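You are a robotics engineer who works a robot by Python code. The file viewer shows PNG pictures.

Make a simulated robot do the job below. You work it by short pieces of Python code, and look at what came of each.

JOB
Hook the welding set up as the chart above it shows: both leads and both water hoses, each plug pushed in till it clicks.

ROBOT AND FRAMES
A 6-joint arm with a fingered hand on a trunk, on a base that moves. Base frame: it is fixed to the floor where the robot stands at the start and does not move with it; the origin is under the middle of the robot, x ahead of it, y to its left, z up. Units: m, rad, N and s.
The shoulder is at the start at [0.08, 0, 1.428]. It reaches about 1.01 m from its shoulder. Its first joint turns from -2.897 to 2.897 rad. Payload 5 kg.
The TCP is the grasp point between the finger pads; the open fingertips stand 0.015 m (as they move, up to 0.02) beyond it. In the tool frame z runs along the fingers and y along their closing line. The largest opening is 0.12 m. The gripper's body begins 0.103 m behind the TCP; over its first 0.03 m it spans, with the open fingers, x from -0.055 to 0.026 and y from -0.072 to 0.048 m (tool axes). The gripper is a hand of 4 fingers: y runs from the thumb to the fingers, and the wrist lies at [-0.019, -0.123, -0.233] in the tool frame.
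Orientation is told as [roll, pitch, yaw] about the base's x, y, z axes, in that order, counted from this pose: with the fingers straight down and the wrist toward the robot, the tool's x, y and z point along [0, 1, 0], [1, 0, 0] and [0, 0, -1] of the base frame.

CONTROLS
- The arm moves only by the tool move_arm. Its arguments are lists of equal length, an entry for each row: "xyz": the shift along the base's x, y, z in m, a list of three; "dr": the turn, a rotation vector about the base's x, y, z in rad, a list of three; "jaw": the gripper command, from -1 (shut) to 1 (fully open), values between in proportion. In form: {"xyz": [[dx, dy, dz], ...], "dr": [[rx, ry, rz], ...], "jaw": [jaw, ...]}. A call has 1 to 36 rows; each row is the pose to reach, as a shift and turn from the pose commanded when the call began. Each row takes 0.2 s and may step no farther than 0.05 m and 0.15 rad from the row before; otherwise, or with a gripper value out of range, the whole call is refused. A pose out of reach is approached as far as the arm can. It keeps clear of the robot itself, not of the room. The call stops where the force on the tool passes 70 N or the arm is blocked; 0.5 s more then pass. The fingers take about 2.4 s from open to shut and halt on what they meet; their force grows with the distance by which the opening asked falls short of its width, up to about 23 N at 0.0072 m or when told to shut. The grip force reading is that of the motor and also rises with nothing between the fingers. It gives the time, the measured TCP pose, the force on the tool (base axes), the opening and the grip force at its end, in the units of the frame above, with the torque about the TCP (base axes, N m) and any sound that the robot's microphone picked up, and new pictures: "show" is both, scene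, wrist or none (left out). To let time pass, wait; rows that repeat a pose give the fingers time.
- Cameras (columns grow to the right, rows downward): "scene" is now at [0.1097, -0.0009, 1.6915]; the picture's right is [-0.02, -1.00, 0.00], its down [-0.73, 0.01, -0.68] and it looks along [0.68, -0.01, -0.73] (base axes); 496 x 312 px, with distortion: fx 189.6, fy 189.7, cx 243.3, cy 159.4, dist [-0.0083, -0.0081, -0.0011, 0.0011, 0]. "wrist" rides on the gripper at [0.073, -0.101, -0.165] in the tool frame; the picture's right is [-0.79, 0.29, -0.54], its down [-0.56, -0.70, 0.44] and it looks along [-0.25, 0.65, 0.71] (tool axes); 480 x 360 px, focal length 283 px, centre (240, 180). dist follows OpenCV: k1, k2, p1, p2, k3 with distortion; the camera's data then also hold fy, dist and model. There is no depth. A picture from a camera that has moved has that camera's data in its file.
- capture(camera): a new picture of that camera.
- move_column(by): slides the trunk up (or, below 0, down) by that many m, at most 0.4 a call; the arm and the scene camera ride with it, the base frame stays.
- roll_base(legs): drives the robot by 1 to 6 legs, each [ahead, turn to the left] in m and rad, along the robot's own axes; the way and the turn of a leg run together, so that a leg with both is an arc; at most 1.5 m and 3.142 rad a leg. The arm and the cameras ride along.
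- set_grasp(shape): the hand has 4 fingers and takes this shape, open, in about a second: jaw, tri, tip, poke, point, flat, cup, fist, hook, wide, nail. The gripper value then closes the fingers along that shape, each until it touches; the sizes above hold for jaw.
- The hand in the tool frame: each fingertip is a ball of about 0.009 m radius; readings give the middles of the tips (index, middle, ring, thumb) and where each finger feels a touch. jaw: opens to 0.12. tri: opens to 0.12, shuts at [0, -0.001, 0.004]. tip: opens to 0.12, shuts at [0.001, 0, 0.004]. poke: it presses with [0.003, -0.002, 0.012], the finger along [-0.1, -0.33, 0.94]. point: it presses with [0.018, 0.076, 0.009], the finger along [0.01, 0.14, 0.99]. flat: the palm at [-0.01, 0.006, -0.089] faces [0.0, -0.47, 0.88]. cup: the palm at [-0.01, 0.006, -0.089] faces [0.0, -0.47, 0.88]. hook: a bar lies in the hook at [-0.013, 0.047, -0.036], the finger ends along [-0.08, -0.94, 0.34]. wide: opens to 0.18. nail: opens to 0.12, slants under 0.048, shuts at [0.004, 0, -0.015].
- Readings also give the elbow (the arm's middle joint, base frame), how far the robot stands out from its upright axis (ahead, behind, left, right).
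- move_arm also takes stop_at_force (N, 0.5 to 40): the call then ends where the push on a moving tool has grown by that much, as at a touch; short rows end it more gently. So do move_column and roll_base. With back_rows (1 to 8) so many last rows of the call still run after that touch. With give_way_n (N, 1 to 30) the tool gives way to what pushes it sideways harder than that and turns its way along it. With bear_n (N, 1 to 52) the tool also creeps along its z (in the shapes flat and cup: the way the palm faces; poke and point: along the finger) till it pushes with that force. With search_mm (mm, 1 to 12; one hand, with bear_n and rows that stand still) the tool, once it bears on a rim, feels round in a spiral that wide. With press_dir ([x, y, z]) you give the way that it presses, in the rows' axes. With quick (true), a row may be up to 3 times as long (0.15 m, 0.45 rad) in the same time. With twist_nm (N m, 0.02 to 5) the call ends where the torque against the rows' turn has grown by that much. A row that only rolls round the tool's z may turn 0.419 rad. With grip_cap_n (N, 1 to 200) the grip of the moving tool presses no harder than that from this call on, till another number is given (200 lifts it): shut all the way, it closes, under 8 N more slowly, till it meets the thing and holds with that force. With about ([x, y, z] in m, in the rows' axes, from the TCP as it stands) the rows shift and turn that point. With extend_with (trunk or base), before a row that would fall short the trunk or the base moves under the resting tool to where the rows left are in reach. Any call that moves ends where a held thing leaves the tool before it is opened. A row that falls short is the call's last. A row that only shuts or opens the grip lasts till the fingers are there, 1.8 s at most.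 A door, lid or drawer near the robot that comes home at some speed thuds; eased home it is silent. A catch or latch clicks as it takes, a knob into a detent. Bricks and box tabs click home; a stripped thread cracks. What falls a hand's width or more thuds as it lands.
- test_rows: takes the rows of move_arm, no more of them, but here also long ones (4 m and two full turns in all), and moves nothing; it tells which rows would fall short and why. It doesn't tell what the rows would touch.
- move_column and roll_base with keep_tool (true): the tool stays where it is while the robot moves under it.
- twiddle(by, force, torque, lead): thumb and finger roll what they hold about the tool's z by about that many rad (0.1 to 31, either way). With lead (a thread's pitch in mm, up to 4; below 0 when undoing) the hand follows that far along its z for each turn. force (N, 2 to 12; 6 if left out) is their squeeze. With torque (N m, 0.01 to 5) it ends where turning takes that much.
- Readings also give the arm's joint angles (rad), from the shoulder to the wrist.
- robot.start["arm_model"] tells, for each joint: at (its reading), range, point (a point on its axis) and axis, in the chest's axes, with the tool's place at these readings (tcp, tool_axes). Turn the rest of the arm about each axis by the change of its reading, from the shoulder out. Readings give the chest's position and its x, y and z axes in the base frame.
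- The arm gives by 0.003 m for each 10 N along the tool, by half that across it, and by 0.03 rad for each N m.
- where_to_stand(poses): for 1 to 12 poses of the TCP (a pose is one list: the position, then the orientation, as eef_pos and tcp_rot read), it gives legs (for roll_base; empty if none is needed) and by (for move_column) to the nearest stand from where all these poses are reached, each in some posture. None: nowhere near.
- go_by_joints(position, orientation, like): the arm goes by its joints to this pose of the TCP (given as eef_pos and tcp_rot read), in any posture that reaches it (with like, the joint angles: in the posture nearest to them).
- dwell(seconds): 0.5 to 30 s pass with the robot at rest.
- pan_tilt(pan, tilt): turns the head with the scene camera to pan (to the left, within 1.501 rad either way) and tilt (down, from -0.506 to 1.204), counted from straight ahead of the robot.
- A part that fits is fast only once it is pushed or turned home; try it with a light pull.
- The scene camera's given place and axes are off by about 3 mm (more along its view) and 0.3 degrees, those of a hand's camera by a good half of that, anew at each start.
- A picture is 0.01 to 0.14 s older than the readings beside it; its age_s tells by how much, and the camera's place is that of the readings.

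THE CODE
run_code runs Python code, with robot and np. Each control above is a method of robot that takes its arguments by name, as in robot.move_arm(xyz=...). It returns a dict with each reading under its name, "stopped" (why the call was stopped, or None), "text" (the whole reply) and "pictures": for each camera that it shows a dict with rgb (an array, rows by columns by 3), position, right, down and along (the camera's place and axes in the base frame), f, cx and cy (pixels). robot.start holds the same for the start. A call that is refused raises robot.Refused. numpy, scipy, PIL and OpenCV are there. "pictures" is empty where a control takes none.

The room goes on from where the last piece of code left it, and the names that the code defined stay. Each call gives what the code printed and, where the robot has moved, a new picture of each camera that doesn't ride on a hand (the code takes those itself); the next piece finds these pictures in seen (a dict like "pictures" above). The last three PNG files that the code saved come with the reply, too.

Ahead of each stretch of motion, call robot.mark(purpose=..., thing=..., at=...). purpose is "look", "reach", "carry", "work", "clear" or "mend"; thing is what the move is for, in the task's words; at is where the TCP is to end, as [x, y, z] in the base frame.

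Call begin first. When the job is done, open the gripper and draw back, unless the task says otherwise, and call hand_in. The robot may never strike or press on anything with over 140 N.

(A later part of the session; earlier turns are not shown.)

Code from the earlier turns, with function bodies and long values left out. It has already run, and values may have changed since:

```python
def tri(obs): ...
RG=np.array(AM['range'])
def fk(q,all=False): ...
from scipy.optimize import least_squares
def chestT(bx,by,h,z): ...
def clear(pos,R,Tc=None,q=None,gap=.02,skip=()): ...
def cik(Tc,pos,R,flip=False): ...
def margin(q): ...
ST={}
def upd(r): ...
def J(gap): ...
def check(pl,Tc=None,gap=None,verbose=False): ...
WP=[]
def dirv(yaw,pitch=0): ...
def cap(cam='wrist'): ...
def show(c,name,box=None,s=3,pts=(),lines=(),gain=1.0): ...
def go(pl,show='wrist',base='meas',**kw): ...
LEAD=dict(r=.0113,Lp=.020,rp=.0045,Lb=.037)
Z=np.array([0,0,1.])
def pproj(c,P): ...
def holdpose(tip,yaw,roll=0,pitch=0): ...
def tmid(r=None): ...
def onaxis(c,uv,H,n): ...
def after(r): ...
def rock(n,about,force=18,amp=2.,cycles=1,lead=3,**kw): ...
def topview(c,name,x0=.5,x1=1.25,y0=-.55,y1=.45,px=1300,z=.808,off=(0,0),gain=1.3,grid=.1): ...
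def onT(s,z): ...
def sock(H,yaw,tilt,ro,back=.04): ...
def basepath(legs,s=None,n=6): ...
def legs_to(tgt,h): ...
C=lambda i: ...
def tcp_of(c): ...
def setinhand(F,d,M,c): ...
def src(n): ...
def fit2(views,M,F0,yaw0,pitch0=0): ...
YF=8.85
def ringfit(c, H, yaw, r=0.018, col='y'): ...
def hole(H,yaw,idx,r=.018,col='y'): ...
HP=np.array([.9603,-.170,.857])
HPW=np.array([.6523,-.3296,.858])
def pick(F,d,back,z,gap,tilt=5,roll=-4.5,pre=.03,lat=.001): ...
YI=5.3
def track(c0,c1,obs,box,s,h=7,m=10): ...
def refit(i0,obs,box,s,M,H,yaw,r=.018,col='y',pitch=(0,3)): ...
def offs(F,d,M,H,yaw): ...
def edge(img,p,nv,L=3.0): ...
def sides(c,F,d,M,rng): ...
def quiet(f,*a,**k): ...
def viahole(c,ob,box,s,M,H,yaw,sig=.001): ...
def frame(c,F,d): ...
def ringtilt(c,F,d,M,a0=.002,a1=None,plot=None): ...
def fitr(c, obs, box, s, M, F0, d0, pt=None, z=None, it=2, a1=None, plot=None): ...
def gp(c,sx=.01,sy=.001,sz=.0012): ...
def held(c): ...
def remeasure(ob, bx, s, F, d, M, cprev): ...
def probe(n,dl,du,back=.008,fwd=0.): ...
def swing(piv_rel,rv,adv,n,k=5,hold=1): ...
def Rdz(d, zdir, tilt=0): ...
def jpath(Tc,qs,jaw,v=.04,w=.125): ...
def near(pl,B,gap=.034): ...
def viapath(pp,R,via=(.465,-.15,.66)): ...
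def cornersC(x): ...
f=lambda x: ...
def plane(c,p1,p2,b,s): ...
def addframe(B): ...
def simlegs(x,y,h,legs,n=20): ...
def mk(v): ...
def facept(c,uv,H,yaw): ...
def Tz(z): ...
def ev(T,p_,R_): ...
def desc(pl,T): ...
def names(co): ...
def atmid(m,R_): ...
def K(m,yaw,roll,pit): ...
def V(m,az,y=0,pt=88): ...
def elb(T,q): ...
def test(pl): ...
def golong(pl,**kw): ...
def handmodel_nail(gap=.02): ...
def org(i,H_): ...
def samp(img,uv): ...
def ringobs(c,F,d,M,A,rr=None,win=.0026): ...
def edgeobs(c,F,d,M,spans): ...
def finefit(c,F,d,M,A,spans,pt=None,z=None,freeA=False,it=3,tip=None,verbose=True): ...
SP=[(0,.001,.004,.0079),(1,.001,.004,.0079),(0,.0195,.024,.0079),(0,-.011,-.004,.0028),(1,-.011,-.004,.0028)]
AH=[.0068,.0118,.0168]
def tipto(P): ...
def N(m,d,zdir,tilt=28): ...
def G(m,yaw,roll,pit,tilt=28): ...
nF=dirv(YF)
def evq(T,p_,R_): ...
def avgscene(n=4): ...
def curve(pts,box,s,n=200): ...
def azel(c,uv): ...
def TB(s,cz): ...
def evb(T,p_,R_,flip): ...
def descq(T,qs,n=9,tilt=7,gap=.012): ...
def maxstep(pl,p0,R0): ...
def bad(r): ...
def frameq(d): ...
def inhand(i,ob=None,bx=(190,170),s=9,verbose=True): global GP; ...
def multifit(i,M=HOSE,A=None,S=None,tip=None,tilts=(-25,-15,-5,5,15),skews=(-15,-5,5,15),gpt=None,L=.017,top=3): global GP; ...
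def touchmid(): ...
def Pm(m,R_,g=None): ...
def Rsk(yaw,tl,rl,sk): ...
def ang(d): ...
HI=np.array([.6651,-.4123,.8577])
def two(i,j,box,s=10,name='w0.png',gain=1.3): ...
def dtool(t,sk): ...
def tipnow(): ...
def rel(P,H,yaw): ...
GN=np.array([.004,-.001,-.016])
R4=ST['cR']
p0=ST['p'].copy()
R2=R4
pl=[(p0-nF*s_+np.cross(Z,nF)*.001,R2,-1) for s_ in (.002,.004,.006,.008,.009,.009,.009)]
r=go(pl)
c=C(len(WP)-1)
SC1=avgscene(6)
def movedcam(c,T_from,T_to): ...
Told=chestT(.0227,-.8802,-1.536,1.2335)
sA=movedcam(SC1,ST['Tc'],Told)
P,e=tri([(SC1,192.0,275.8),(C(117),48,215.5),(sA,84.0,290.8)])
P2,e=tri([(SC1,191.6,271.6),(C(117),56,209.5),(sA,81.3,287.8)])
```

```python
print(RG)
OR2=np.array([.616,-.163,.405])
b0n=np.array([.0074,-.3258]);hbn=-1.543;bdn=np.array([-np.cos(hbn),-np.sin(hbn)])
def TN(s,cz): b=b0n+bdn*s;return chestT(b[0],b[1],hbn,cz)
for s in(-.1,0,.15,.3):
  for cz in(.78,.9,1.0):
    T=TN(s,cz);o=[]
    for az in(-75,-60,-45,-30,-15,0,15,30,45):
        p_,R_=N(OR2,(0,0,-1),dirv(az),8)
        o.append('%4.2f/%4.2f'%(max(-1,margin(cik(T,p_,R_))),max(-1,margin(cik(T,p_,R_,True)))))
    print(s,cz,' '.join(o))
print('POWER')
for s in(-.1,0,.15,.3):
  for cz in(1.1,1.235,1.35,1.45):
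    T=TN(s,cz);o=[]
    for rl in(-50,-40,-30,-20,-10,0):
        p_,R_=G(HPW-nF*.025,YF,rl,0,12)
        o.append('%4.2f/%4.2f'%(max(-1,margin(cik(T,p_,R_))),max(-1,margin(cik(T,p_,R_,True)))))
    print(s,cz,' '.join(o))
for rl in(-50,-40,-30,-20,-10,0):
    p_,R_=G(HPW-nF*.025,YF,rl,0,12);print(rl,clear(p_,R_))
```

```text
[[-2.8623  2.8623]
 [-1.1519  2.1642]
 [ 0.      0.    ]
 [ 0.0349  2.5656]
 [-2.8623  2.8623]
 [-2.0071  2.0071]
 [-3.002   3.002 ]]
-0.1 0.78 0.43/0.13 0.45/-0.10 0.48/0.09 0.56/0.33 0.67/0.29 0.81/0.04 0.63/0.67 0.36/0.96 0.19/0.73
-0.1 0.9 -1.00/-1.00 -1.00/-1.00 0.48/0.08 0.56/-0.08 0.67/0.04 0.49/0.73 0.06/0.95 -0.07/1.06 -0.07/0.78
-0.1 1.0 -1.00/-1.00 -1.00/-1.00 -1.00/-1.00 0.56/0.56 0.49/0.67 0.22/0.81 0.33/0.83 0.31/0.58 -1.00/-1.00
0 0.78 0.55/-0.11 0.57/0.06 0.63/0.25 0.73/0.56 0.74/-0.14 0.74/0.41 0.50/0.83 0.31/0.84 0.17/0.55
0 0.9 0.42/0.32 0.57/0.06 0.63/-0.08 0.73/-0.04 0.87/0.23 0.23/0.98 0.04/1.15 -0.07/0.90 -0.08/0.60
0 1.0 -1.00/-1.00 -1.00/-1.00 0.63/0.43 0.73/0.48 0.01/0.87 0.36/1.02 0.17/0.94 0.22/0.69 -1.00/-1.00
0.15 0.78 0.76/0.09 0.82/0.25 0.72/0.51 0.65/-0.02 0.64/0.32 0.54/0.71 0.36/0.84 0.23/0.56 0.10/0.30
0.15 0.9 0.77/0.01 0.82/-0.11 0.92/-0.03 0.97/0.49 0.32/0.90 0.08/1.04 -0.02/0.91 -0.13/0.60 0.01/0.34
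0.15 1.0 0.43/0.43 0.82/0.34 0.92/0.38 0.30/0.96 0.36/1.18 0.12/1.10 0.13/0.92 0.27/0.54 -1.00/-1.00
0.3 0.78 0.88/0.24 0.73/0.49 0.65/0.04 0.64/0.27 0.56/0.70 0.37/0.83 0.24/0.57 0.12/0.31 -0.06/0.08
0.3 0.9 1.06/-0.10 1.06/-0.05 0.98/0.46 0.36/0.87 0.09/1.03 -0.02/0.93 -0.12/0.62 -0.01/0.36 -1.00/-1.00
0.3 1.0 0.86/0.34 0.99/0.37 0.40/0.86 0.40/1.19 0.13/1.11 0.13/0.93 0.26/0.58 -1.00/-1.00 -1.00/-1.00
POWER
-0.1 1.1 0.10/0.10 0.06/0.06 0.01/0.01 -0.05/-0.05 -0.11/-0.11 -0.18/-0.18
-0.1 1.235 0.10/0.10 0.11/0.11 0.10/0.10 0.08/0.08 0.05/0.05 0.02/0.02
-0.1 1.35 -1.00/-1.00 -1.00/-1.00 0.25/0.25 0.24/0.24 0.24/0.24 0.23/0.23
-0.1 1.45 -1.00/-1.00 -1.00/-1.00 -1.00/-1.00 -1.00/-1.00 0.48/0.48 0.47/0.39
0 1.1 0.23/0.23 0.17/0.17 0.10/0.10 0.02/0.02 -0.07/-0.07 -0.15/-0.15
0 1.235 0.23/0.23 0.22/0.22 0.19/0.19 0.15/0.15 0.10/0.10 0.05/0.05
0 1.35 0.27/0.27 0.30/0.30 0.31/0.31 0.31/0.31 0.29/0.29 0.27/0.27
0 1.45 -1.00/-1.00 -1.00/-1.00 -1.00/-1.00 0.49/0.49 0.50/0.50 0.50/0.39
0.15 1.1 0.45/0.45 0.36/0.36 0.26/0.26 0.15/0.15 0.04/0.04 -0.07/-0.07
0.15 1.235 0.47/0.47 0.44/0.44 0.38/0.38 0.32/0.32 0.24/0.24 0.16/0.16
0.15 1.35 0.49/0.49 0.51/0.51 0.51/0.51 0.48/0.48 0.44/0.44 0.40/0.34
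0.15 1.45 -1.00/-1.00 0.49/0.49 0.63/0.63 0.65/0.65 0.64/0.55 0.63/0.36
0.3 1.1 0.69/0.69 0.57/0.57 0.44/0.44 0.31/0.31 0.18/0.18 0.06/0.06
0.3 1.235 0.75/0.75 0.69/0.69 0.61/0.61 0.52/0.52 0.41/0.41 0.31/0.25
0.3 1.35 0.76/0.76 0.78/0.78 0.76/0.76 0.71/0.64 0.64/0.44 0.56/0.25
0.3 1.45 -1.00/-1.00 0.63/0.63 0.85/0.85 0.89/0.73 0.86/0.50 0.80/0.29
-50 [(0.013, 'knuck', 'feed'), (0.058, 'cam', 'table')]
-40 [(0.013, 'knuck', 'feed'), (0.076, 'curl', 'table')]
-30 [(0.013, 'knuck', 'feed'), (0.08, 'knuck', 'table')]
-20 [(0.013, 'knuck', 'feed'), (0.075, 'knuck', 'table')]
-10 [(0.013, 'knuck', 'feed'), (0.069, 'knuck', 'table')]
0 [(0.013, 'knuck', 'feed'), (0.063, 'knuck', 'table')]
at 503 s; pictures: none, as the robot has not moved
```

```python
for s in(.15,.3):
  for cz in(.9,1.0):
    T=TN(s,cz)
    for az in(-60,-45,-30,-15,0):
        p_,R_=N(OR2,(0,0,-1),dirv(az),8)
        a,b=cik(T,p_,R_),cik(T,p_,R_,True)
        if a is not None: print(s,cz,az,a[[0,1,3,4,5,6]].round(2),b[[4,5,6]].round(2),clear(p_,R_,T,a,gap=.04)[0])
  for cz in(1.235,1.35):
    T=TN(s,cz)
    for rl in(-40,-20):
        p_,R_=G(HPW-nF*.025,YF,rl,0,12);a,b=cik(T,p_,R_),cik(T,p_,R_,True)
        print('PW',s,cz,rl,a[[0,1,3,4,5,6]].round(2),b[[4,5,6]].round(2))
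```

```text
0.15 0.9 -60 [-2.04  0.19  1.35 -1.45 -0.89  0.03] [ 1.69  0.89 -3.11] (0.285, 'palm', 'table')
0.15 0.9 -45 [-1.94  0.06  1.51 -1.35 -0.54 -0.11] [1.79 0.54 3.03] (0.286, 'palm', 'table')
0.15 0.9 -30 [-1.79 -0.01  1.59 -0.77 -0.17 -0.71] [2.37 0.17 2.43] (0.287, 'palm', 'table')
0.15 0.9 -15 [-1.62 -0.01  1.6   1.18 -0.33 -2.68] [-1.96  0.33  0.46] (0.288, 'palm', 'table')
0.15 0.9 0 [-1.47  0.05  1.53  1.4  -0.73 -2.92] [-1.74  0.73  0.22] (0.29, 'palm', 'table')
0.15 1.0 -60 [-2.04  0.28  0.91 -1.73 -0.9   0.48] [ 1.41  0.9  -2.66] (0.285, 'palm', 'table')
0.15 1.0 -45 [-1.94  0.14  1.11 -1.88 -0.56  0.52] [ 1.26  0.56 -2.63] (0.286, 'palm', 'table')
0.15 1.0 -30 [-1.79  0.06  1.21 -2.56 -0.22  1.1 ] [ 0.58  0.22 -2.04] (0.287, 'palm', 'table')
0.15 1.0 -15 [-1.62  0.05  1.22  2.09 -0.36  2.65] [-1.05  0.36 -0.5 ] (0.288, 'palm', 'table')
0.15 1.0 0 [-1.47  0.12  1.13  1.76 -0.74  2.88] [-1.38  0.74 -0.26] (0.29, 'palm', 'table')
PW 0.15 1.235 -40 [-1.8   0.42  1.44 -1.35 -1.57  1.44] [ 1.79  1.57 -1.7 ]
PW 0.15 1.235 -20 [-1.72  0.46  1.59 -1.   -1.69  1.3 ] [ 2.14  1.69 -1.84]
PW 0.15 1.35 -40 [-1.8   0.42  1.11 -1.36 -1.5   1.77] [ 1.78  1.5  -1.38]
PW 0.15 1.35 -20 [-1.72  0.4   1.35 -0.99 -1.52  1.56] [ 2.15  1.52 -1.58]
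0.3 0.9 -60 [-1.7   0.07  1.5  -1.36 -0.57 -0.09] [1.78 0.57 3.05] (0.285, 'palm', 'table')
0.3 0.9 -45 [-1.56 -0.    1.59 -0.88 -0.2  -0.6 ] [2.26 0.2  2.54] (0.286, 'palm', 'table')
0.3 0.9 -30 [-1.39 -0.01  1.6   1.15 -0.31 -2.65] [-2.    0.31  0.5 ] (0.287, 'palm', 'table')
0.3 0.9 -15 [-1.23  0.04  1.53  1.39 -0.71 -2.92] [-1.75  0.71  0.23] (0.288, 'palm', 'table')
0.3 0.9 0 [-1.12  0.16  1.4   1.45 -1.07 -3.02] [-1.69  1.07  0.12] (0.29, 'palm', 'table')
0.3 1.0 -60 [-1.7   0.14  1.1  -1.87 -0.58  0.51] [ 1.27  0.58 -2.64] (0.285, 'palm', 'table')
0.3 1.0 -45 [-1.56  0.06  1.21 -2.46 -0.24  1.  ] [ 0.68  0.24 -2.14] (0.286, 'palm', 'table')
0.3 1.0 -30 [-1.39  0.05  1.22  2.14 -0.33  2.6 ] [-1.01  0.33 -0.54] (0.287, 'palm', 'table')
0.3 1.0 -15 [-1.23  0.11  1.14  1.77 -0.71  2.87] [-1.37  0.71 -0.27] (0.288, 'palm', 'table')
0.3 1.0 0 [-1.12  0.24  0.97  1.64 -1.07  2.88] [-1.5   1.07 -0.27] (0.29, 'palm', 'table')
PW 0.3 1.235 -40 [-1.52  0.38  1.5  -1.25 -1.31  1.35] [ 1.89  1.31 -1.8 ]
PW 0.3 1.235 -20 [-1.44  0.46  1.6  -0.87 -1.49  1.16] [ 2.27  1.49 -1.99]
PW 0.3 1.35 -40 [-1.52  0.37  1.17 -1.35 -1.22  1.68] [ 1.79  1.22 -1.46]
PW 0.3 1.35 -20 [-1.44  0.39  1.36 -0.92 -1.3   1.4 ] [ 2.23  1.3  -1.74]
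at 503 s; pictures: none, as the robot has not moved
```

```python
def curvetri(c1,px1,c2,px2):
    px2=np.array(px2,float);t=np.linspace(0,len(px2)-1,200);q2=np.c_[np.interp(t,range(len(px2)),px2[:,0]),np.interp(t,range(len(px2)),px2[:,1])];out=[]
    for u,v in px1:
        b=min((tri([(c1,u,v),(c2,a,b_)]) for a,b_ in q2),key=lambda x:x[1][0]);out.append(b[0]);print(b[0].round(3),b[1])
    return np.array(out)
w117=np.array([(350,88),(325,112),(300,165),(270,230),(235,285),(180,340),(130,395),(112,418)])/2
sApx=np.array([(85,560),(77,590),(77,620),(100,650),(140,680),(185,712),(203,720)])/2.5
ORC=curvetri(C(117),w117,sA,sApx)
T=TN(0,.93)
for az in(-60,-50,-40,-30):
  for cz in(.85,.9,.95):
    T=TN(0,cz);p_,R_=N(OR2,(0,0,-1),dirv(az),10);a=cik(T,p_,R_);b=cik(T,p_-R_[:,2]*.1,R_)
    print(az,cz,None if a is None else a[[0,1,3,4,5,6]].round(2),None if b is None else b[[0,1,3,4,5,6]].round(2),round(evq(T,p_,R_),2),round(evq(T,p_-R_[:,2]*.1,R_),2))
```

```text
[ 0.66  -0.116  0.821] [0.0001, 0.0001]
[ 0.632 -0.132  0.816] [0.0001, 0.0001]
[ 0.604 -0.16   0.804] [0.0, 0.0]
[ 0.584 -0.184  0.78 ] [0.0001, 0.0001]
[ 0.583 -0.19   0.733] [0.0001, 0.0001]
[ 0.595 -0.179  0.638] [0.0003, 0.0003]
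[ 0.613 -0.166  0.499] [0.0001, 0.0001]
[ 0.614 -0.17   0.459] [0.0046, 0.0046]
-60 0.85 [-2.29  0.4   1.21 -1.4  -1.15 -0.  ] [-2.46  0.49  1.12 -1.42 -1.32  0.03] 0.57 -0.66
-60 0.9 [-2.29  0.43  1.02 -1.47 -1.13  0.18] [-2.46  0.51  0.93 -1.46 -1.3   0.2 ] -0.33 -0.71
-60 0.95 [-2.29  0.49  0.76 -1.57 -1.12  0.39] [-2.46  0.59  0.64 -1.52 -1.28  0.42] -0.45 -0.87
-50 0.85 [-2.26  0.3   1.37 -1.33 -0.96 -0.11] [-2.45  0.32  1.38 -1.36 -1.16 -0.1 ] 0.61 0.41
-50 0.9 [-2.26  0.31  1.21 -1.44 -0.93  0.07] [-2.45  0.33  1.22 -1.43 -1.13  0.06] -0.07 -0.3
-50 0.95 [-2.26  0.35  0.99 -1.57 -0.92  0.29] [-2.45  0.36  1.02 -1.51 -1.11  0.24] -0.15 -0.38
-40 0.85 [-2.2   0.21  1.5  -1.22 -0.75 -0.25] [-2.42  0.18  1.58 -1.26 -0.97 -0.23] 0.66 0.45
-40 0.9 [-2.2   0.21  1.34 -1.38 -0.71 -0.03] [-2.42  0.18  1.44 -1.36 -0.94 -0.05] 0.15 0.07
-40 0.95 [-2.2   0.24  1.15 -1.57 -0.7   0.22] [-2.42  0.2   1.26 -1.48 -0.91  0.14] 0.1 0.03
-30 0.85 [-2.13  0.14  1.59 -1.01 -0.54 -0.46] [-2.35  0.06  1.74 -1.11 -0.77 -0.38] 0.73 0.51
-30 0.9 [-2.13  0.14  1.44 -1.25 -0.48 -0.18] [-2.35  0.05  1.6  -1.26 -0.71 -0.18] 0.33 0.51
-30 0.95 [-2.13  0.17  1.26 -1.56 -0.45  0.16] [-2.35  0.07  1.43 -1.44 -0.68  0.05] 0.29 0.37
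at 503 s; pictures: none, as the robot has not moved
```

```python
robot.mark(purpose='clear',thing='blue water hose plug in FEEDER IN',at=[0.59,-0.40,0.88])
Tc=ST['Tc'];jo=J(.042)
p0,R0=ST['p'].copy(),ST['R'].copy()
pa=p0-R0[:,2]*.035-nF*.008;pb=p0-R0[:,2]*.05-nF*.06+np.array([0,.01,0])
pc,Rc=N((.47,-.15,.79),(0,0,-1),dirv(-35),10)
qs=[cik(Tc,p0,R0),cik(Tc,pa,R0),cik(Tc,pb,R0),cik(Tc,pc,Rc)];print(np.array(qs).round(2))
pl=jpath(Tc,qs,jo,v=.035,w=.12);ST['jaw']=jo;check(pl,gap=.042);ok=test(pl)
for x in pl[::2]: print(x[0].round(3),clear(x[0],x[1],Tc,cik(Tc,x[0],x[1]),gap=.042)[0])
ST['jaw']=-1
```

```text
[[-1.91  0.37  0.    1.48 -1.4  -1.57  1.53]
 [-1.96  0.35  0.    1.58 -1.42 -1.63  1.46]
 [-2.04  0.24  0.    1.77 -1.45 -1.7   1.39]
 [-2.45 -0.07  0.    1.83 -1.24 -0.92 -0.25]]
rows 24 joint margin 0.30 at 3 clear (0.04, 'knuck', 'feed') at 0 max dq 0.11 end q [-2.45 -0.07  0.    1.83 -1.24 -0.92 -0.25]
would fall short: row 7, 8, 9, 10, 11, 12, 13, 14, 15, 16, 17, 18, 19, 20, 21, 22, 23, 24, 25 (row 7: the arm would meet the robot's body; short by 0.006 m and 0.035 rad; no clear posture reaches the last pose from here; it does with the base -0.2 m ahead and 0.0 to the left; it does with the tool turned by [0.262, 0.262, 0.367] rad about the base axes; with extend_with the robot looks for a place from which the rows are in reach)
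[ 0.617 -0.425  0.854] (0.04, 'knuck', 'feed')
[ 0.567 -0.408  0.882] (0.088, 'knuck', 'feed')
[ 0.524 -0.386  0.858] (0.12, 'knuck', 'feed')
[ 0.498 -0.365  0.832] (0.12, 'knuck', 'table')
[ 0.479 -0.348  0.813] (0.117, 'knuck', 'table')
[ 0.468 -0.332  0.8  ] (0.115, 'knuck', 'table')
[ 0.463 -0.314  0.791] (0.111, 'knuck', 'table')
[ 0.463 -0.294  0.785] (0.108, 'knuck', 'table')
[ 0.466 -0.268  0.781] (0.107, 'knuck', 'table')
[ 0.471 -0.239  0.781] (0.106, 'knuck', 'table')
[ 0.477 -0.203  0.784] (0.105, 'knuck', 'table')
[ 0.482 -0.166  0.79 ] (0.106, 'knuck', 'table')
at 503 s; pictures: scene
```

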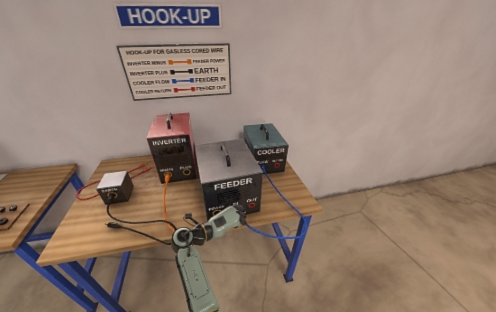

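```python
for s in(-.35,-.25,-.15,-.05):
  print('s',s,onT(s,0)[:2,3].round(3))
  for cz in(.85,.95):
    T=onT(s,cz)
    for az in(-80,-65,-50,-35):
        p_,R_=N(OR2,(0,0,-1),dirv(az),10);a=cik(T,p_,R_);b=cik(T,p_-R_[:,2]*.1,R_)
        if a is not None: print(' ',cz,az,a[[0,1,3,4,5,6]].round(2),None if b is None else b[[0,1,3,4,5,6]].round(2),round(evq(T,p_,R_),2),round(evq(T,p_-R_[:,2]*.1,R_),2),clear(p_,R_,T,a,gap=.04)[0])
  for cz in(1.235,1.35):
    T=onT(s,cz)
    for rl in(-40,-20):
        p_,R_=G(HPW-nF*.025,YF,rl,0,12);a=cik(T,p_,R_)
        p2,R2=G(HP-dirv(YI)*.025,YI,-35,0,12);b=cik(T,p2,R2)
        print('  PW',cz,rl,None if a is None else a[[0,1,3,4,5,6]].round(2),round(evq(T,p_,R_),2),'PLUS',None if b is None else b[[0,1,3,4,5,6]].round(2))
```

```text
s -0.35 [0.182 0.342]
  0.85 -80 [-0.61 -0.06  1.82  0.02 -0.32 -1.48] [-0.83 -0.24  2.03 -0.53 -0.42 -0.95] 0.65 0.53 (0.264, 'fore', 'table')
  0.85 -65 [-0.44 -0.05  1.8   0.96 -0.55 -2.41] [-0.51 -0.28  2.07  0.82 -0.51 -2.27] 0.59 0.5 (0.281, 'palm', 'table')
  0.85 -50 [-0.29  0.03  1.72  1.25 -0.91 -2.69] [-0.22 -0.2   2.    1.24 -0.98 -2.66] 0.31 0.35 (0.283, 'palm', 'table')
  0.85 -35 [-0.19  0.15  1.57  1.37 -1.24 -2.83] [-0.05 -0.04  1.84  1.38 -1.39 -2.77] 0.17 0.23 (0.284, 'palm', 'table')
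  0.95 -80 [-0.61 -0.04  1.51  0.17 -0.03 -1.64] [-0.83 -0.23  1.73 -1.23 -0.22 -0.22] 0.87 0.44 (0.264, 'fore', 'table')
  0.95 -65 [-0.44 -0.03  1.49  1.48 -0.44 -3.  ] [-0.51 -0.27  1.77  1.38 -0.37 -2.88] 0.0 0.12 (0.281, 'palm', 'table')
  0.95 -50 [-0.29  0.05  1.4   1.49 -0.85 -3.07] [-0.22 -0.19  1.7   1.44 -0.92 -3.01] -0.07 -0.01 (0.283, 'palm', 'table')
  0.95 -35 [-0.19  0.18  1.23  1.48 -1.19  3.13] [-0.05 -0.03  1.54  1.44 -1.35 -3.06] -0.13 -0.06 (0.284, 'palm', 'table')
  PW 1.235 -40 [-0.5   0.33  1.58 -0.63 -0.67  0.77] 0.99 PLUS [-1.03  0.93  0.56 -1.26 -0.98  1.64]
  PW 1.235 -20 [-0.46  0.47  1.58 -0.3  -1.08  0.55] 0.93 PLUS [-1.03  0.93  0.56 -1.26 -0.98  1.64]
  PW 1.35 -40 [-0.5   0.31  1.26 -1.03 -0.44  1.23] 1.23 PLUS None
  PW 1.35 -20 [-0.46  0.41  1.34 -0.38 -0.79  0.68] 1.22 PLUS None
s -0.25 [0.203 0.245]
  0.85 -80 [-0.82 -0.25  1.99 -0.58 -0.37 -0.88] [-1.16 -0.38  2.14 -1.04 -0.63 -0.44] 0.57 0.43 (0.264, 'fore', 'table')
  0.85 -65 [-0.59 -0.26  2.    0.76 -0.42 -2.22] [-0.78 -0.49  2.21  0.34 -0.3  -1.8 ] 0.56 0.36 (0.281, 'palm', 'table')
  0.85 -50 [-0.38 -0.2   1.95  1.2  -0.82 -2.65] [-0.33 -0.45  2.18  1.24 -0.86 -2.69] 0.35 0.31 (0.283, 'palm', 'table')
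  0.85 -35 [-0.25 -0.09  1.84  1.34 -1.19 -2.78] [-0.07 -0.29  2.07  1.38 -1.37 -2.78] 0.23 0.22 (0.284, 'palm', 'table')
  0.95 -80 [-0.82 -0.23  1.68 -1.46 -0.2   0.02] [-1.16 -0.36  1.83 -1.47 -0.54  0.07] 0.44 0.39 (0.264, 'fore', 'table')
  0.95 -65 [-0.59 -0.24  1.69  1.49 -0.29 -2.99] [-0.78 -0.46  1.9   1.55 -0.1  -3.03] 0.01 -0.1 (0.281, 'palm', 'table')
  0.95 -50 [-0.38 -0.18  1.64  1.49 -0.75 -3.05] [-0.33 -0.42  1.87  1.5  -0.8  -3.07] -0.05 -0.26 (0.283, 'palm', 'table')
  0.95 -35 [-0.25 -0.07  1.53  1.47 -1.14 -3.09] [-0.07 -0.27  1.77  1.45 -1.33 -3.08] -0.09 -0.08 (0.284, 'palm', 'table')
  PW 1.235 -40 [-0.61  0.13  1.86 -0.71 -0.79  0.82] 0.71 PLUS [-1.16  0.72  0.97 -1.19 -1.17  1.48]
  PW 1.235 -20 [-0.55  0.27  1.89 -0.37 -1.21  0.59] 0.67 PLUS [-1.16  0.72  0.97 -1.19 -1.17  1.48]
  PW 1.35 -40 [-0.61  0.09  1.57 -1.02 -0.58  1.22] 1.0 PLUS [-1.16  0.9   0.26 -1.45 -1.04  2.05]
  PW 1.35 -20 [-0.55  0.19  1.66 -0.44 -0.92  0.74] 0.91 PLUS [-1.16  0.9   0.26 -1.45 -1.04  2.05]
s -0.15 [0.224 0.147]
  0.85 -80 [-1.16 -0.39  2.1  -1.11 -0.6  -0.35] [-1.61 -0.43  2.17 -1.3  -1.04 -0.18] 0.47 0.39 (0.264, 'fore', 'table')
  0.85 -65 [-0.88 -0.45  2.14  0.02 -0.25 -1.48] [-1.34 -0.63  2.27 -1.14 -0.5  -0.31] 0.43 0.3 (0.281, 'palm', 'table')
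  0.85 -50 [-0.57 -0.43  2.12  1.16 -0.63 -2.63] [-0.63 -0.69  2.29  1.24 -0.53 -2.74] 0.38 -0.75 (0.283, 'palm', 'table')
  0.85 -35 [-0.35 -0.32  2.05  1.33 -1.09 -2.78] [-0.11 -0.55  2.23  1.39 -1.31 -2.88] 0.22 0.13 (0.283, 'upper', 'table')
  0.95 -80 [-1.16 -0.36  1.78 -1.55 -0.53  0.17] [-1.61 -0.41  1.86 -1.48 -0.99  0.15] 0.39 0.7 (0.264, 'fore', 'table')
  0.95 -65 [-0.88 -0.42  1.82  3.01 -0.03  1.81] [-1.34 -0.58  1.95 -1.66 -0.45  0.28] -0.15 0.38 (0.281, 'palm', 'table')
  0.95 -50 [-0.57 -0.39  1.8   1.57 -0.57 -3.12] [-0.63 -0.64  1.97  1.71 -0.51  3.02] -0.12 -0.62 (0.283, 'palm', 'table')
  0.95 -35 [-0.35 -0.3   1.74  1.49 -1.04 -3.11] [-0.11 -0.51  1.92  1.47 -1.27  3.12] -0.11 -0.58 (0.284, 'palm', 'table')
  PW 1.235 -40 [-0.78 -0.05  2.07 -0.86 -0.92  0.93] 0.49 PLUS [-1.32  0.62  1.16 -1.2  -1.34  1.45]
  PW 1.235 -20 [-0.7   0.1   2.14 -0.48 -1.32  0.68] 0.43 PLUS [-1.32  0.62  1.16 -1.2  -1.34  1.45]
  PW 1.35 -40 [-0.78 -0.1   1.78 -1.12 -0.73  1.32] 0.73 PLUS [-1.32  0.65  0.76 -1.31 -1.23  1.82]
  PW 1.35 -20 [-0.7  -0.01  1.9  -0.55 -1.02  0.86] 0.67 PLUS [-1.32  0.65  0.76 -1.31 -1.23  1.82]
s -0.05 [0.245 0.049]
  0.85 -80 [-1.62 -0.44  2.13 -1.34 -1.03 -0.12] [-2.05 -0.36  2.13 -1.41 -1.47 -0.11] 0.44 0.44 (0.264, 'fore', 'table')
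  0.85 -65 [-1.4  -0.57  2.19 -1.21 -0.55 -0.23] [-2.06 -0.59  2.25 -1.38 -1.2  -0.05] 0.37 0.31 (0.271, 'upper', 'table')
  0.85 -50 [-0.97 -0.62  2.22  0.8  -0.23 -2.28] [-1.73 -0.82  2.33 -1.42 -0.59  0.01] 0.35 0.24 (0.271, 'upper', 'table')
  0.85 -35 [-0.57 -0.56  2.19  1.33 -0.86 -2.83] [-0.29 -0.82  2.33  1.45 -1.11 -3.04] 0.17 -1.35 (0.271, 'upper', 'table')
  0.95 -80 [-1.62 -0.41  1.81 -1.51 -0.99  0.22] [-2.05 -0.34  1.82 -1.44 -1.43  0.18] 0.75 0.58 (0.264, 'fore', 'table')
  0.95 -65 [-1.4  -0.52  1.87 -1.68 -0.51  0.31] [-2.06 -0.55  1.94 -1.5  -1.16  0.25] 0.5 0.6 (0.281, 'palm', 'table')
  0.95 -50 [-0.97 -0.57  1.89  2.11 -0.2   2.67] [-1.73 -0.74  2.   -1.78 -0.6   0.45] -0.1 0.41 (0.283, 'palm', 'table')
  0.95 -35 [-0.57 -0.51  1.87  1.58 -0.83  3.08] [-0.29 -0.74  2.    1.57 -1.1   2.97] -0.37 -1.16 (0.284, 'palm', 'table')
  PW 1.235 -40 [-1.04 -0.21  2.22 -1.05 -1.11  1.1 ] 0.35 PLUS [-1.48  0.57  1.25 -1.24 -1.51  1.47]
  PW 1.235 -20 [-0.91 -0.06  2.32 -0.64 -1.43  0.81] 0.24 PLUS [-1.48  0.57  1.25 -1.24 -1.51  1.47]
  PW 1.35 -40 [-1.04 -0.25  1.91 -1.24 -0.96  1.47] 0.48 PLUS [-1.48  0.58  0.89 -1.28 -1.4   1.81]
  PW 1.35 -20 [-0.91 -0.18  2.07 -0.71 -1.14  1.05] 0.5 PLUS [-1.48  0.58  0.89 -1.28 -1.4   1.81]
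at 503 s; pictures: none, as the robot has not moved
```

```python
def ev2(T,p_,R_):
    q=cik(T,p_,R_)
    if q is None: return -9
    e=fk(q,True)[1][3]
    return min(margin(q),(e[0]-.03)*10,(1.98-abs(q[0]))*3,-q[5]*1.5,q[3]-.3)
res=[]
for h in(-1.349,-1.543):
 for bx in(0,.05,.1,.15,.2):
  for by in(0,.1,.2,.3):
    best=(-9,)
    for cz in(.8,.85,.9,.95):
      T=chestT(bx,by,h,cz)
      for az in(-100,-90,-80,-70,-60,-50):
        p_,R_=N(OR2,(0,0,-1),dirv(az),10);v=[ev2(T,p_,R_),ev2(T,p_-R_[:,2]*.08,R_)]
        pre=N((.49,-.13,.42),(0,0,-1),dirv(az),10);v.append(ev2(T,*pre))
        if min(v)>best[0]: best=(round(min(v),2),cz,az)
    pw=max((round(ev2(chestT(bx,by,h,cz),*G(HPW-nF*.025,YF,-30,0,12)),2),cz) for cz in(1.15,1.235,1.3,1.4))
    pl_=max((round(ev2(chestT(bx,by,h,cz),*G(HP-dirv(YI)*.025,YI,-35,0,12)),2),cz) for cz in(1.1,1.15,1.235,1.3))
    res.append((min(best[0],pw[0],pl_[0]),h,bx,by,best,pw,pl_))
for x in sorted(res,reverse=True)[:14]: print(x)
```

```text
(np.float64(0.49), -1.349, 0.15, 0.1, (np.float64(0.49), 0.95, -90), (np.float64(0.8), 1.4), (0.59, 1.15))
(np.float64(0.49), -1.543, 0.15, 0.1, (np.float64(0.49), 0.95, -80), (np.float64(0.76), 1.4), (np.float64(0.49), 1.1))
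(np.float64(0.48), -1.349, 0.2, 0.1, (np.float64(0.48), 0.95, -100), (0.57, 1.3), (0.62, 1.235))
(np.float64(0.41), -1.543, 0.15, 0.2, (np.float64(0.41), 0.95, -100), (np.float64(1.11), 1.4), (np.float64(0.54), 1.1))
(np.float64(0.35), -1.543, 0.2, 0.1, (np.float64(0.35), 0.9, -80), (0.61, 1.3), (np.float64(0.49), 1.235))
(np.float64(0.33), -1.543, 0.2, 0.2, (np.float64(0.33), 0.95, -100), (np.float64(0.96), 1.4), (0.69, 1.15))
(np.float64(0.27), -1.543, 0.15, 0.3, (np.float64(0.27), 0.8, -100), (1.11, 1.3), (np.float64(0.37), 1.1))
(np.float64(0.24), -1.349, 0.15, 0, (np.float64(0.24), 0.95, -50), (0.62, 1.3), (0.47, 1.15))
(np.float64(0.21), -1.349, 0.15, 0.2, (np.float64(0.21), 0.8, -100), (np.float64(1.1), 1.4), (np.float64(0.66), 1.1))
(np.float64(0.19), -1.349, 0.1, 0.1, (np.float64(0.48), 0.9, -90), (np.float64(1.04), 1.4), (np.float64(0.19), 1.1))
(np.float64(0.1), -1.349, 0.1, 0.2, (np.float64(0.37), 0.8, -100), (np.float64(1.0), 1.4), (np.float64(0.1), 1.1))
(np.float64(0.09), -1.349, 0.15, 0.3, (np.float64(0.09), 0.8, -100), (1.07, 1.3), (np.float64(0.51), 1.1))
(np.float64(0.04), -1.349, 0.2, 0, (np.float64(0.04), 0.8, -50), (np.float64(0.44), 1.3), (0.48, 1.235))
(np.float64(0.02), -1.349, 0.2, 0.2, (np.float64(0.02), 0.95, -100), (np.float64(0.99), 1.4), (np.float64(0.7), 1.235))
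at 503 s; pictures: none, as the robot has not moved
```

```python
TS=lambda cz:chestT(.152,.10,-1.349,cz)
pre=N((.49,-.125,.425),(0,0,-1),dirv(-85),10);qpre=cik(TS(.95),*pre);print(qpre.round(2))
Tc=ST['Tc'];jo=J(.044)
p0,R0=ST['p'].copy(),ST['R'].copy()
pa=p0-R0[:,2]*.035-nF*.006
qa=cik(Tc,pa,R0);qb=np.array([-1.84,.08,0,1.72,-1.45,-1.3,1.25])
qs=[cik(Tc,p0,R0),qa,qb,qpre]
pl=jpath(Tc,qs,jo,v=.04,w=.125);check(pl,gap=.042);ok=test(pl)
for x in pl[::2]: print(x[0].round(3),clear(x[0],x[1],Tc,cik(Tc,x[0],x[1]),gap=.042)[0])
x0,y0,h0=ST['r']['robot x, y, heading']
def scurve(x0,y0,h0,x1,y1,h1,a0=-.25,t0=-.5):
    f=lambda v:simlegs(x0,y0,h0,[(v[0],v[1]),(v[2],h1-h0-v[1])],n=60)[-1][:2]-[x1,y1]
    s=least_squares(lambda v:np.r_[f(v)*100,(v[0]-v[2])*.1],[a0,t0,a0]).x
    return [[float(s[0]),float(s[1])],[float(s[2]),float(h1-h0-s[1])]]
legs=scurve(x0,y0,h0,.152,.10,-1.349);print(legs)
for b in simlegs(x0,y0,h0,legs,n=4):
    T=chestT(*b,1.235);M_=T@fk(qpre);print(b.round(2),M_[:3,3].round(2),clear(M_[:3,3],M_[:3,:3],T,qpre,gap=.044)[0])
```

```text
[-1.63 -0.46  0.    1.9  -1.48 -1.1   0.18]
rows 17 joint margin 0.40 at 1 clear (0.041, 'knuck', 'feed') at 0 max dq 0.12 end q [-1.63 -0.46  0.    1.9  -1.48 -1.1   0.18]
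every row is in reach
[ 0.616 -0.423  0.855] (0.041, 'knuck', 'feed')
[ 0.589 -0.447  0.855] (0.066, 'knuck', 'feed')
[ 0.557 -0.491  0.812] (0.073, 'knuck', 'table')
[ 0.504 -0.531  0.776] (0.097, 'knuck', 'table')
[ 0.448 -0.563  0.749] (0.137, 'knuck', 'table')
[ 0.397 -0.588  0.731] (0.18, 'knuck', 'table')
[ 0.351 -0.607  0.719] (0.223, 'knuck', 'table')
[ 0.313 -0.62   0.713] (0.262, 'knuck', 'table')
[ 0.295 -0.625  0.711] (0.281, 'palm', 'table')
[[-0.23303786902714504, -0.8066265772259205], [-0.23303786902714504, 1.0006265772259204]]
[ 0.01 -0.33 -1.54] [ 0.29 -0.63  0.71] (0.282, 'curl', 'table')
[ 0.01 -0.27 -1.74] [ 0.23 -0.62  0.71] (0.329, 'palm', 'table')
[ 0.03 -0.21 -1.95] [ 0.17 -0.6   0.71] (0.374, 'palm', 'table')
[ 0.05 -0.16 -2.15] [ 0.12 -0.57  0.71] (0.38, 'fore', 'table')
[ 0.09 -0.11 -2.35] [ 0.07 -0.53  0.71] (0.376, 'fore', 'table')
[ 0.13 -0.07 -2.1 ] [ 0.21 -0.48  0.71] (0.292, 'fore', 'table')
[ 0.15 -0.01 -1.85] [ 0.33 -0.39  0.71] (0.203, 'palm', 'table')
[ 0.16  0.04 -1.6 ] [ 0.43 -0.27  0.71] (0.115, 'palm', 'table')
[ 0.15  0.1  -1.35] [ 0.49 -0.14  0.71] (0.057, 'palm', 'table')
at 503 s; pictures: scene
```

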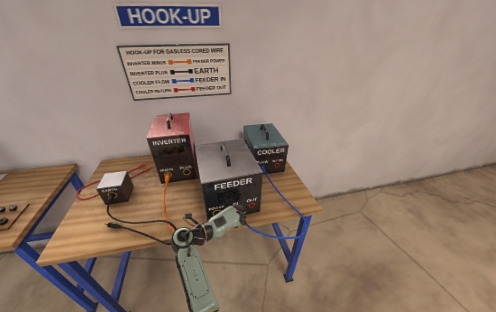

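```python
qb=cik(Tc,*G((.53,-.41,.905),YF,-48,-5,12));print(qb.round(2))
qb=np.array([-1.88,.16,0,1.86,-1.5,-1.55,1.25]);qc_=np.array([-1.78,-.2,0,2.05,-1.5,-1.4,.8])
qs=[cik(Tc,p0,R0),qa,qb,qc_,qpre]
pl=jpath(Tc,qs,jo,v=.04,w=.125);check(pl,gap=.042);ok=test(pl)
for x in pl[::1]: print(x[0].round(3),clear(x[0],x[1],Tc,cik(Tc,x[0],x[1]),gap=.042)[0])
```

```text
[-2.02  0.28  0.    1.72 -1.56 -1.76  1.21]
rows 19 joint margin 0.38 at 1 clear (0.04, 'knuck', 'feed') at 0 max dq 0.11 end q [-1.63 -0.46  0.    1.9  -1.48 -1.1   0.18]
every row is in reach
[ 0.617 -0.423  0.853] (0.04, 'knuck', 'feed')
[ 0.599 -0.418  0.877] (0.057, 'knuck', 'feed')
[ 0.577 -0.444  0.894] (0.072, 'cam', 'feed')
[ 0.553 -0.473  0.901] (0.082, 'cam', 'feed')
[ 0.525 -0.499  0.894] (0.105, 'cam', 'feed')
[ 0.495 -0.519  0.881] (0.134, 'cam', 'feed')
[ 0.466 -0.536  0.868] (0.149, 'cam', 'table')
[ 0.44  -0.55   0.855] (0.166, 'cam', 'table')
[ 0.417 -0.563  0.843] (0.187, 'cam', 'table')
[ 0.399 -0.573  0.831] (0.204, 'knuck', 'table')
[ 0.384 -0.583  0.819] (0.208, 'knuck', 'table')
[ 0.368 -0.592  0.807] (0.214, 'knuck', 'table')
[ 0.353 -0.599  0.794] (0.222, 'knuck', 'table')
[ 0.34  -0.606  0.781] (0.231, 'knuck', 'table')
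[ 0.328 -0.612  0.767] (0.242, 'knuck', 'table')
[ 0.317 -0.617  0.751] (0.253, 'knuck', 'table')
[ 0.307 -0.621  0.734] (0.264, 'knuck', 'table')
[ 0.298 -0.624  0.718] (0.277, 'curl', 'table')
[ 0.295 -0.625  0.711] (0.281, 'palm', 'table')
at 503 s; pictures: scene
```

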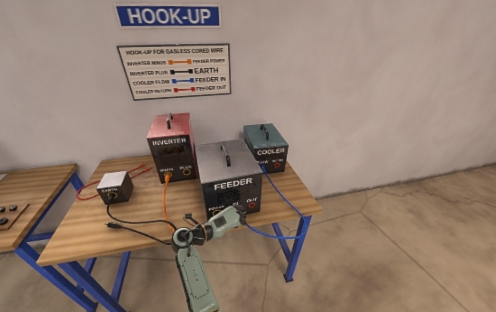

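```python
r=go([(p0+nF*.001,R0,J(.03))]+pl,show='none',stop_at_force=None) if False else go([(p0,R0,J(.03))]+pl,show='none')
if not bad(r):
    robot.mark(purpose='reach',thing='orange lead free plug',at=[0.616,-0.18,0.405])
    cs=cap('scene');show(cs,'s0.png',(100,130,350,312),5)
    r=robot.move_column(by=.95-ST['Tc'][2,3]);after(r)
    x0,y0,h0=r['robot x, y, heading'];legs=scurve(x0,y0,h0,.152,.10,-1.349)
    r=robot.roll_base(legs=legs);after(r);print(r['text'])
    c=cap();show(c,'w.png',s=2.5)
```

```text
{'stopped': None, 'time': 508.9, 'eef_pos': [0.2935, -0.6263, 0.7102], 'force': [0.3, -0.1, -0.7], 'torque': [-0.01, -0.01, -0.01], 'finger_gap': 0.0433, 'grasp_force': 0.1, "joints allow a turn about the tool's z of": [1.571, -1.92]}
tips [0.0025, 0.0309, -0.0146] [0.0028, -0.0322, -0.0164] q [-1.628, -0.463, 0.0, 1.904, -1.482, -1.098, 0.173]
err [-0.0017 -0.0008 -0.0004] [-0.2257  0.3628 -0.0229]

{'stopped': None, 'time': 512.8, 'eef_pos': [0.2934, -0.6259, 0.4289], 'force': [-0.2, -0.6, -0.3], 'torque': [0.0, 0.0, -0.01], 'finger_gap': 0.0433, 'grasp_force': 0.0}
tips [0.0025, 0.0309, -0.0146] [0.0028, -0.0322, -0.0164] q [-1.628, -0.463, 0.0, 1.906, -1.48, -1.1, 0.173]

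{'stopped': None, 'time': 518.6, 'eef_pos': [0.4915, -0.138, 0.4277], 'force': [-1.1, -0.4, -0.3], 'torque': [-0.03, 0.03, 0.01], 'finger_gap': 0.0433, 'grasp_force': 0.1}
tips [0.0025, 0.0309, -0.0146] [0.0028, -0.0322, -0.0164] q [-1.63, -0.461, 0.0, 1.901, -1.482, -1.1, 0.178]
time: 518.6
eef_pos: [0.4915, -0.138, 0.4277]
tcp_rot: [-1.4, 0.003, 0.096]
force: [-1.1, -0.4, -0.3]
torque: [-0.03, 0.03, 0.01]
finger_gap: 0.0433
grasp_force: 0.1
shape: nail
fingertips: [[0.0025, 0.0309, -0.0146], [-0.0105, -0.0034, -0.0546], [-0.0325, -0.0086, -0.0648], [0.0028, -0.0322, -0.0164]]
joint angles: [-1.63, -0.461, 0.0, 1.901, -1.482, -1.1, 0.178]
elbow: [0.0323, -0.0205, 0.5691]
trunk travel left (down, up): [-0.231, 0.609]
robot x, y, heading: [0.1536, 0.1029, -1.35]
stands out: [0.31, 0.296, 0.361, 0.338]
chest position: [0.1533, 0.1019, 0.9513]
chest axes: [[0.2255, -0.9743, -0.0003], [0.9743, 0.2255, 0.0001], [0.0, -0.0003, 1.0]]
head pan, tilt: [1.4, 0.599]
WP 126
at 519 s; pictures: scene, s0.png, w.png
```

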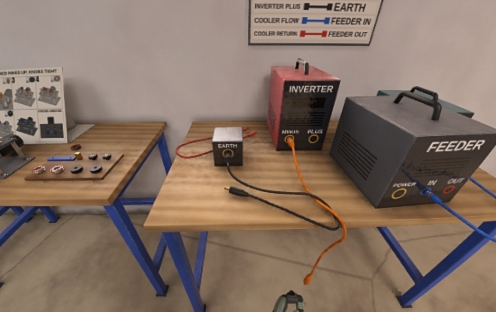

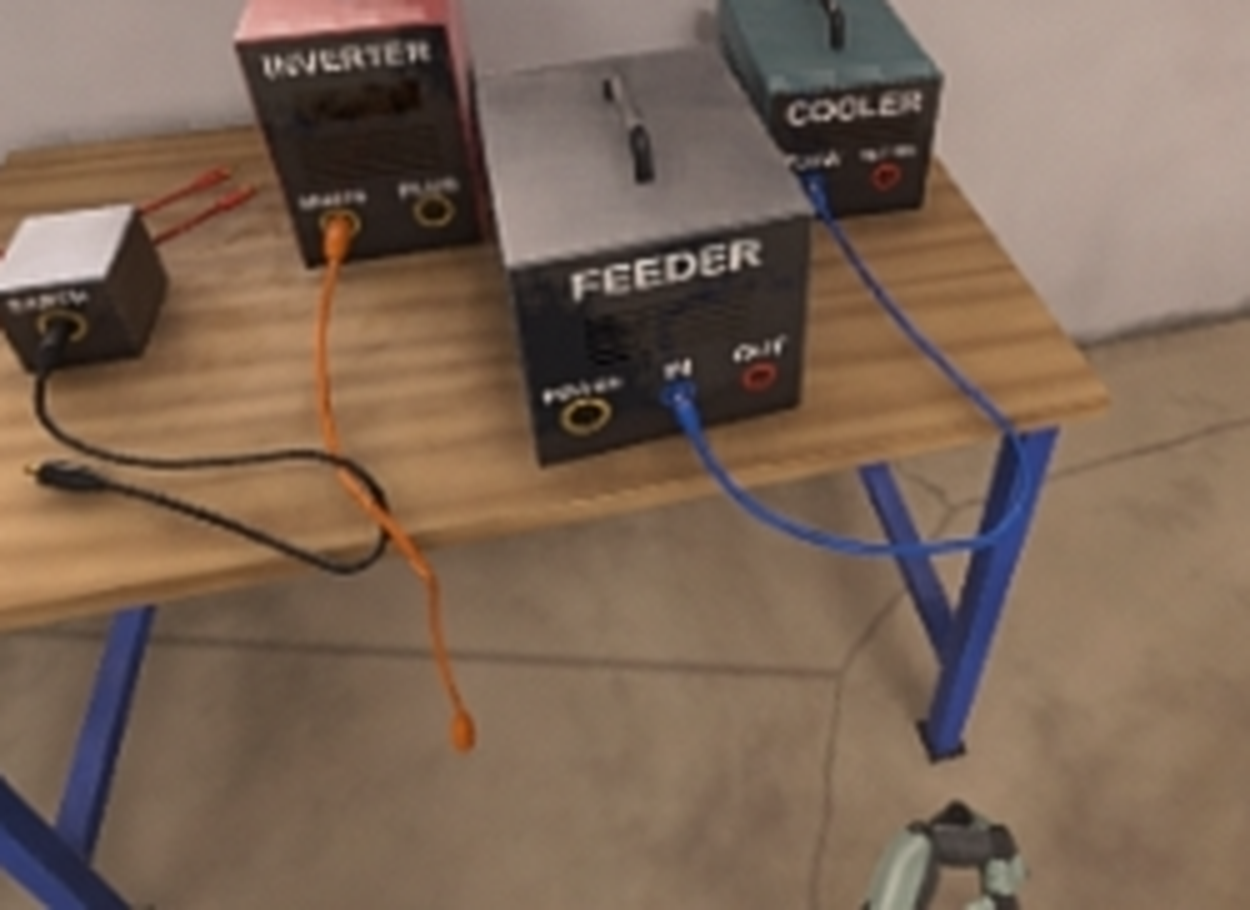

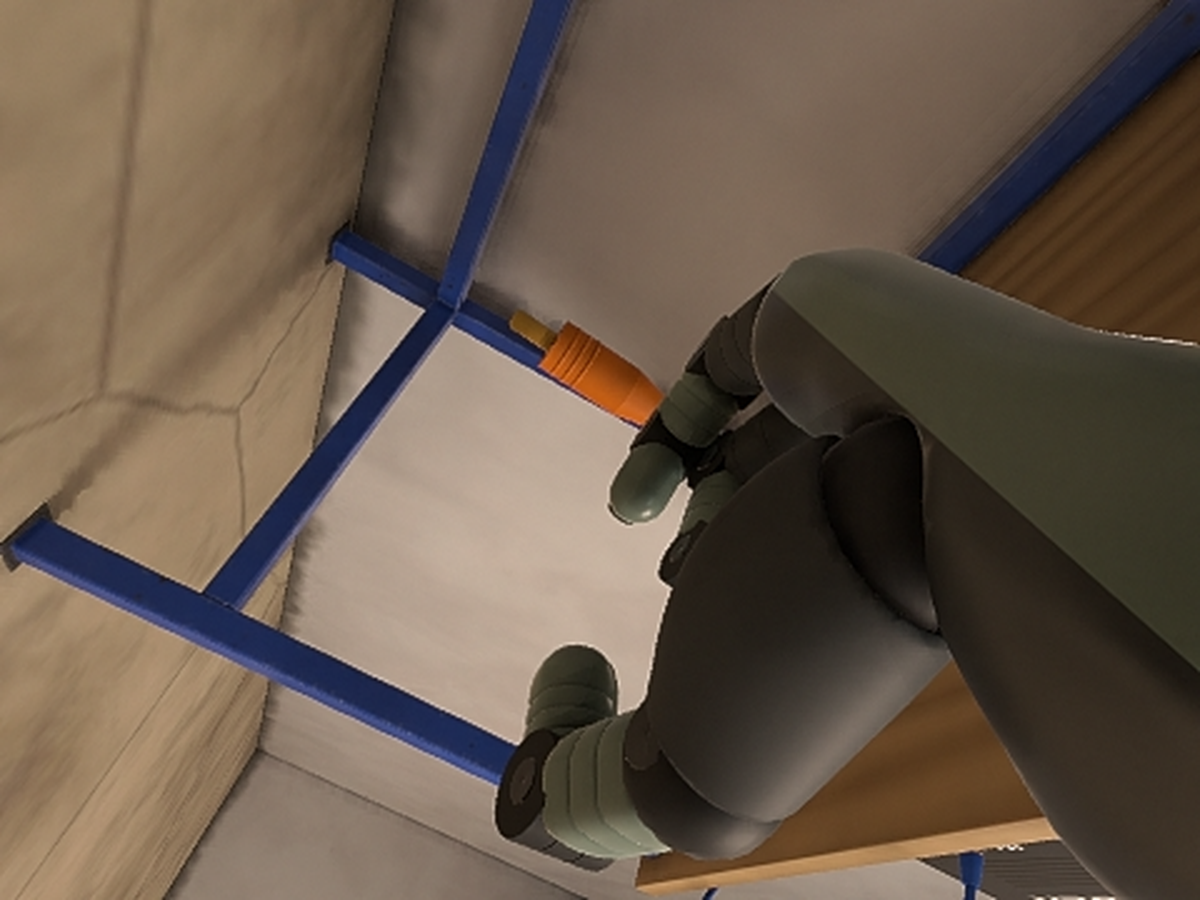

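```python
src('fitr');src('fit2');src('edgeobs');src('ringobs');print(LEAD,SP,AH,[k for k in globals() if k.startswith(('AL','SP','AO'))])
SC2=avgscene(6)
show(C(126),'w0.png',(195,110,275,180),12,gain=1.2)
show(SC2,'s0.png',(285,255,335,300),16,gain=1.2)
```

```text
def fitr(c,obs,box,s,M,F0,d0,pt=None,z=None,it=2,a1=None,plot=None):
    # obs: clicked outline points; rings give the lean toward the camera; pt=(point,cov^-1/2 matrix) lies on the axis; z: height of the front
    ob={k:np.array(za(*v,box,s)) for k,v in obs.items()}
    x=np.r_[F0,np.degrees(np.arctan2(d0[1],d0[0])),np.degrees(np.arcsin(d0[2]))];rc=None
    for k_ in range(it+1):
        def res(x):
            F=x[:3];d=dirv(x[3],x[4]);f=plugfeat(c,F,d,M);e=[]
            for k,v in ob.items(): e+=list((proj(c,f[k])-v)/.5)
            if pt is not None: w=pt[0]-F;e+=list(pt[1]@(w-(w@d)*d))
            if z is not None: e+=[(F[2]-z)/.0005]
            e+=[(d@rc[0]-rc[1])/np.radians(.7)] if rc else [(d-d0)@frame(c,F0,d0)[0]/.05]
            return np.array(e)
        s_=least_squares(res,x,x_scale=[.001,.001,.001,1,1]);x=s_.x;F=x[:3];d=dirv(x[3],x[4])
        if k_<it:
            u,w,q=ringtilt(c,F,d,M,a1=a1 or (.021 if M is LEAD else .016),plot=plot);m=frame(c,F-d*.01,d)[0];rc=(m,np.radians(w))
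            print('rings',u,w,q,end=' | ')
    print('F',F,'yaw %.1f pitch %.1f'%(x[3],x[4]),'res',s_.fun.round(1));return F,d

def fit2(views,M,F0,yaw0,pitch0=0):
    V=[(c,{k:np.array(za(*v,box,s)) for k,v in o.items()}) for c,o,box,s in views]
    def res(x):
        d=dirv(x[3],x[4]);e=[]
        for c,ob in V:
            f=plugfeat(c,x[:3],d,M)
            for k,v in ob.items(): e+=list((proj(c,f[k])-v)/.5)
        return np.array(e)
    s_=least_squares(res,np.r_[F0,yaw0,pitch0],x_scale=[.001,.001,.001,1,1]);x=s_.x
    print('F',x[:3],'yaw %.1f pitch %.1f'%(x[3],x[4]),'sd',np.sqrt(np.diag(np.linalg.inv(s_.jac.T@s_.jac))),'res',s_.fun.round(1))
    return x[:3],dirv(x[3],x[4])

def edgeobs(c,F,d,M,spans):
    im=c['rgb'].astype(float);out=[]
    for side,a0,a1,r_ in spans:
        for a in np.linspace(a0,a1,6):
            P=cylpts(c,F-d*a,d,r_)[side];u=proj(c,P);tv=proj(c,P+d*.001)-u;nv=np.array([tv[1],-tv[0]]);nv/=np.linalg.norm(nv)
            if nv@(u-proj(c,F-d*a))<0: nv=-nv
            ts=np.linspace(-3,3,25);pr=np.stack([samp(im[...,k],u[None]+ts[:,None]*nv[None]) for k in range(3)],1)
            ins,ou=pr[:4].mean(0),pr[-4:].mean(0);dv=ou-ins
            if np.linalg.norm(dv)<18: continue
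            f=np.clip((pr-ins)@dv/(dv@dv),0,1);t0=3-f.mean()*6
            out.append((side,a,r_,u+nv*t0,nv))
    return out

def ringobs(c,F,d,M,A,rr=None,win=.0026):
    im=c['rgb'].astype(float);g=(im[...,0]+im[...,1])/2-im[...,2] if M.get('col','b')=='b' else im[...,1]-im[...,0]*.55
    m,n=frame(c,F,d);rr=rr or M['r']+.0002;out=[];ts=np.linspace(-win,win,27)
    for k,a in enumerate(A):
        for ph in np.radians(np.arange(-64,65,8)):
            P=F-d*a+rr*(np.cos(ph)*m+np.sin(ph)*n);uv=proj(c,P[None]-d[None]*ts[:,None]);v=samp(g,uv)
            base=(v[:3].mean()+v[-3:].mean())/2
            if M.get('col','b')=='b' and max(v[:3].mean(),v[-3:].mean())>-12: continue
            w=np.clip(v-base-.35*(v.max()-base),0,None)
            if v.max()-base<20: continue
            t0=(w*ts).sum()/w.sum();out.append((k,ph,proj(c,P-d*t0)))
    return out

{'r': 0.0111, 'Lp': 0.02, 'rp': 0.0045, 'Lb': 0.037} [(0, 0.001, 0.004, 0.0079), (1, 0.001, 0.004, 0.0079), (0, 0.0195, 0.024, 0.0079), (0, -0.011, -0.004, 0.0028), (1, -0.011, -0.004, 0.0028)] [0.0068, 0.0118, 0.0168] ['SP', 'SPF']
at 519 s; pictures: w0.png, s0.png
```

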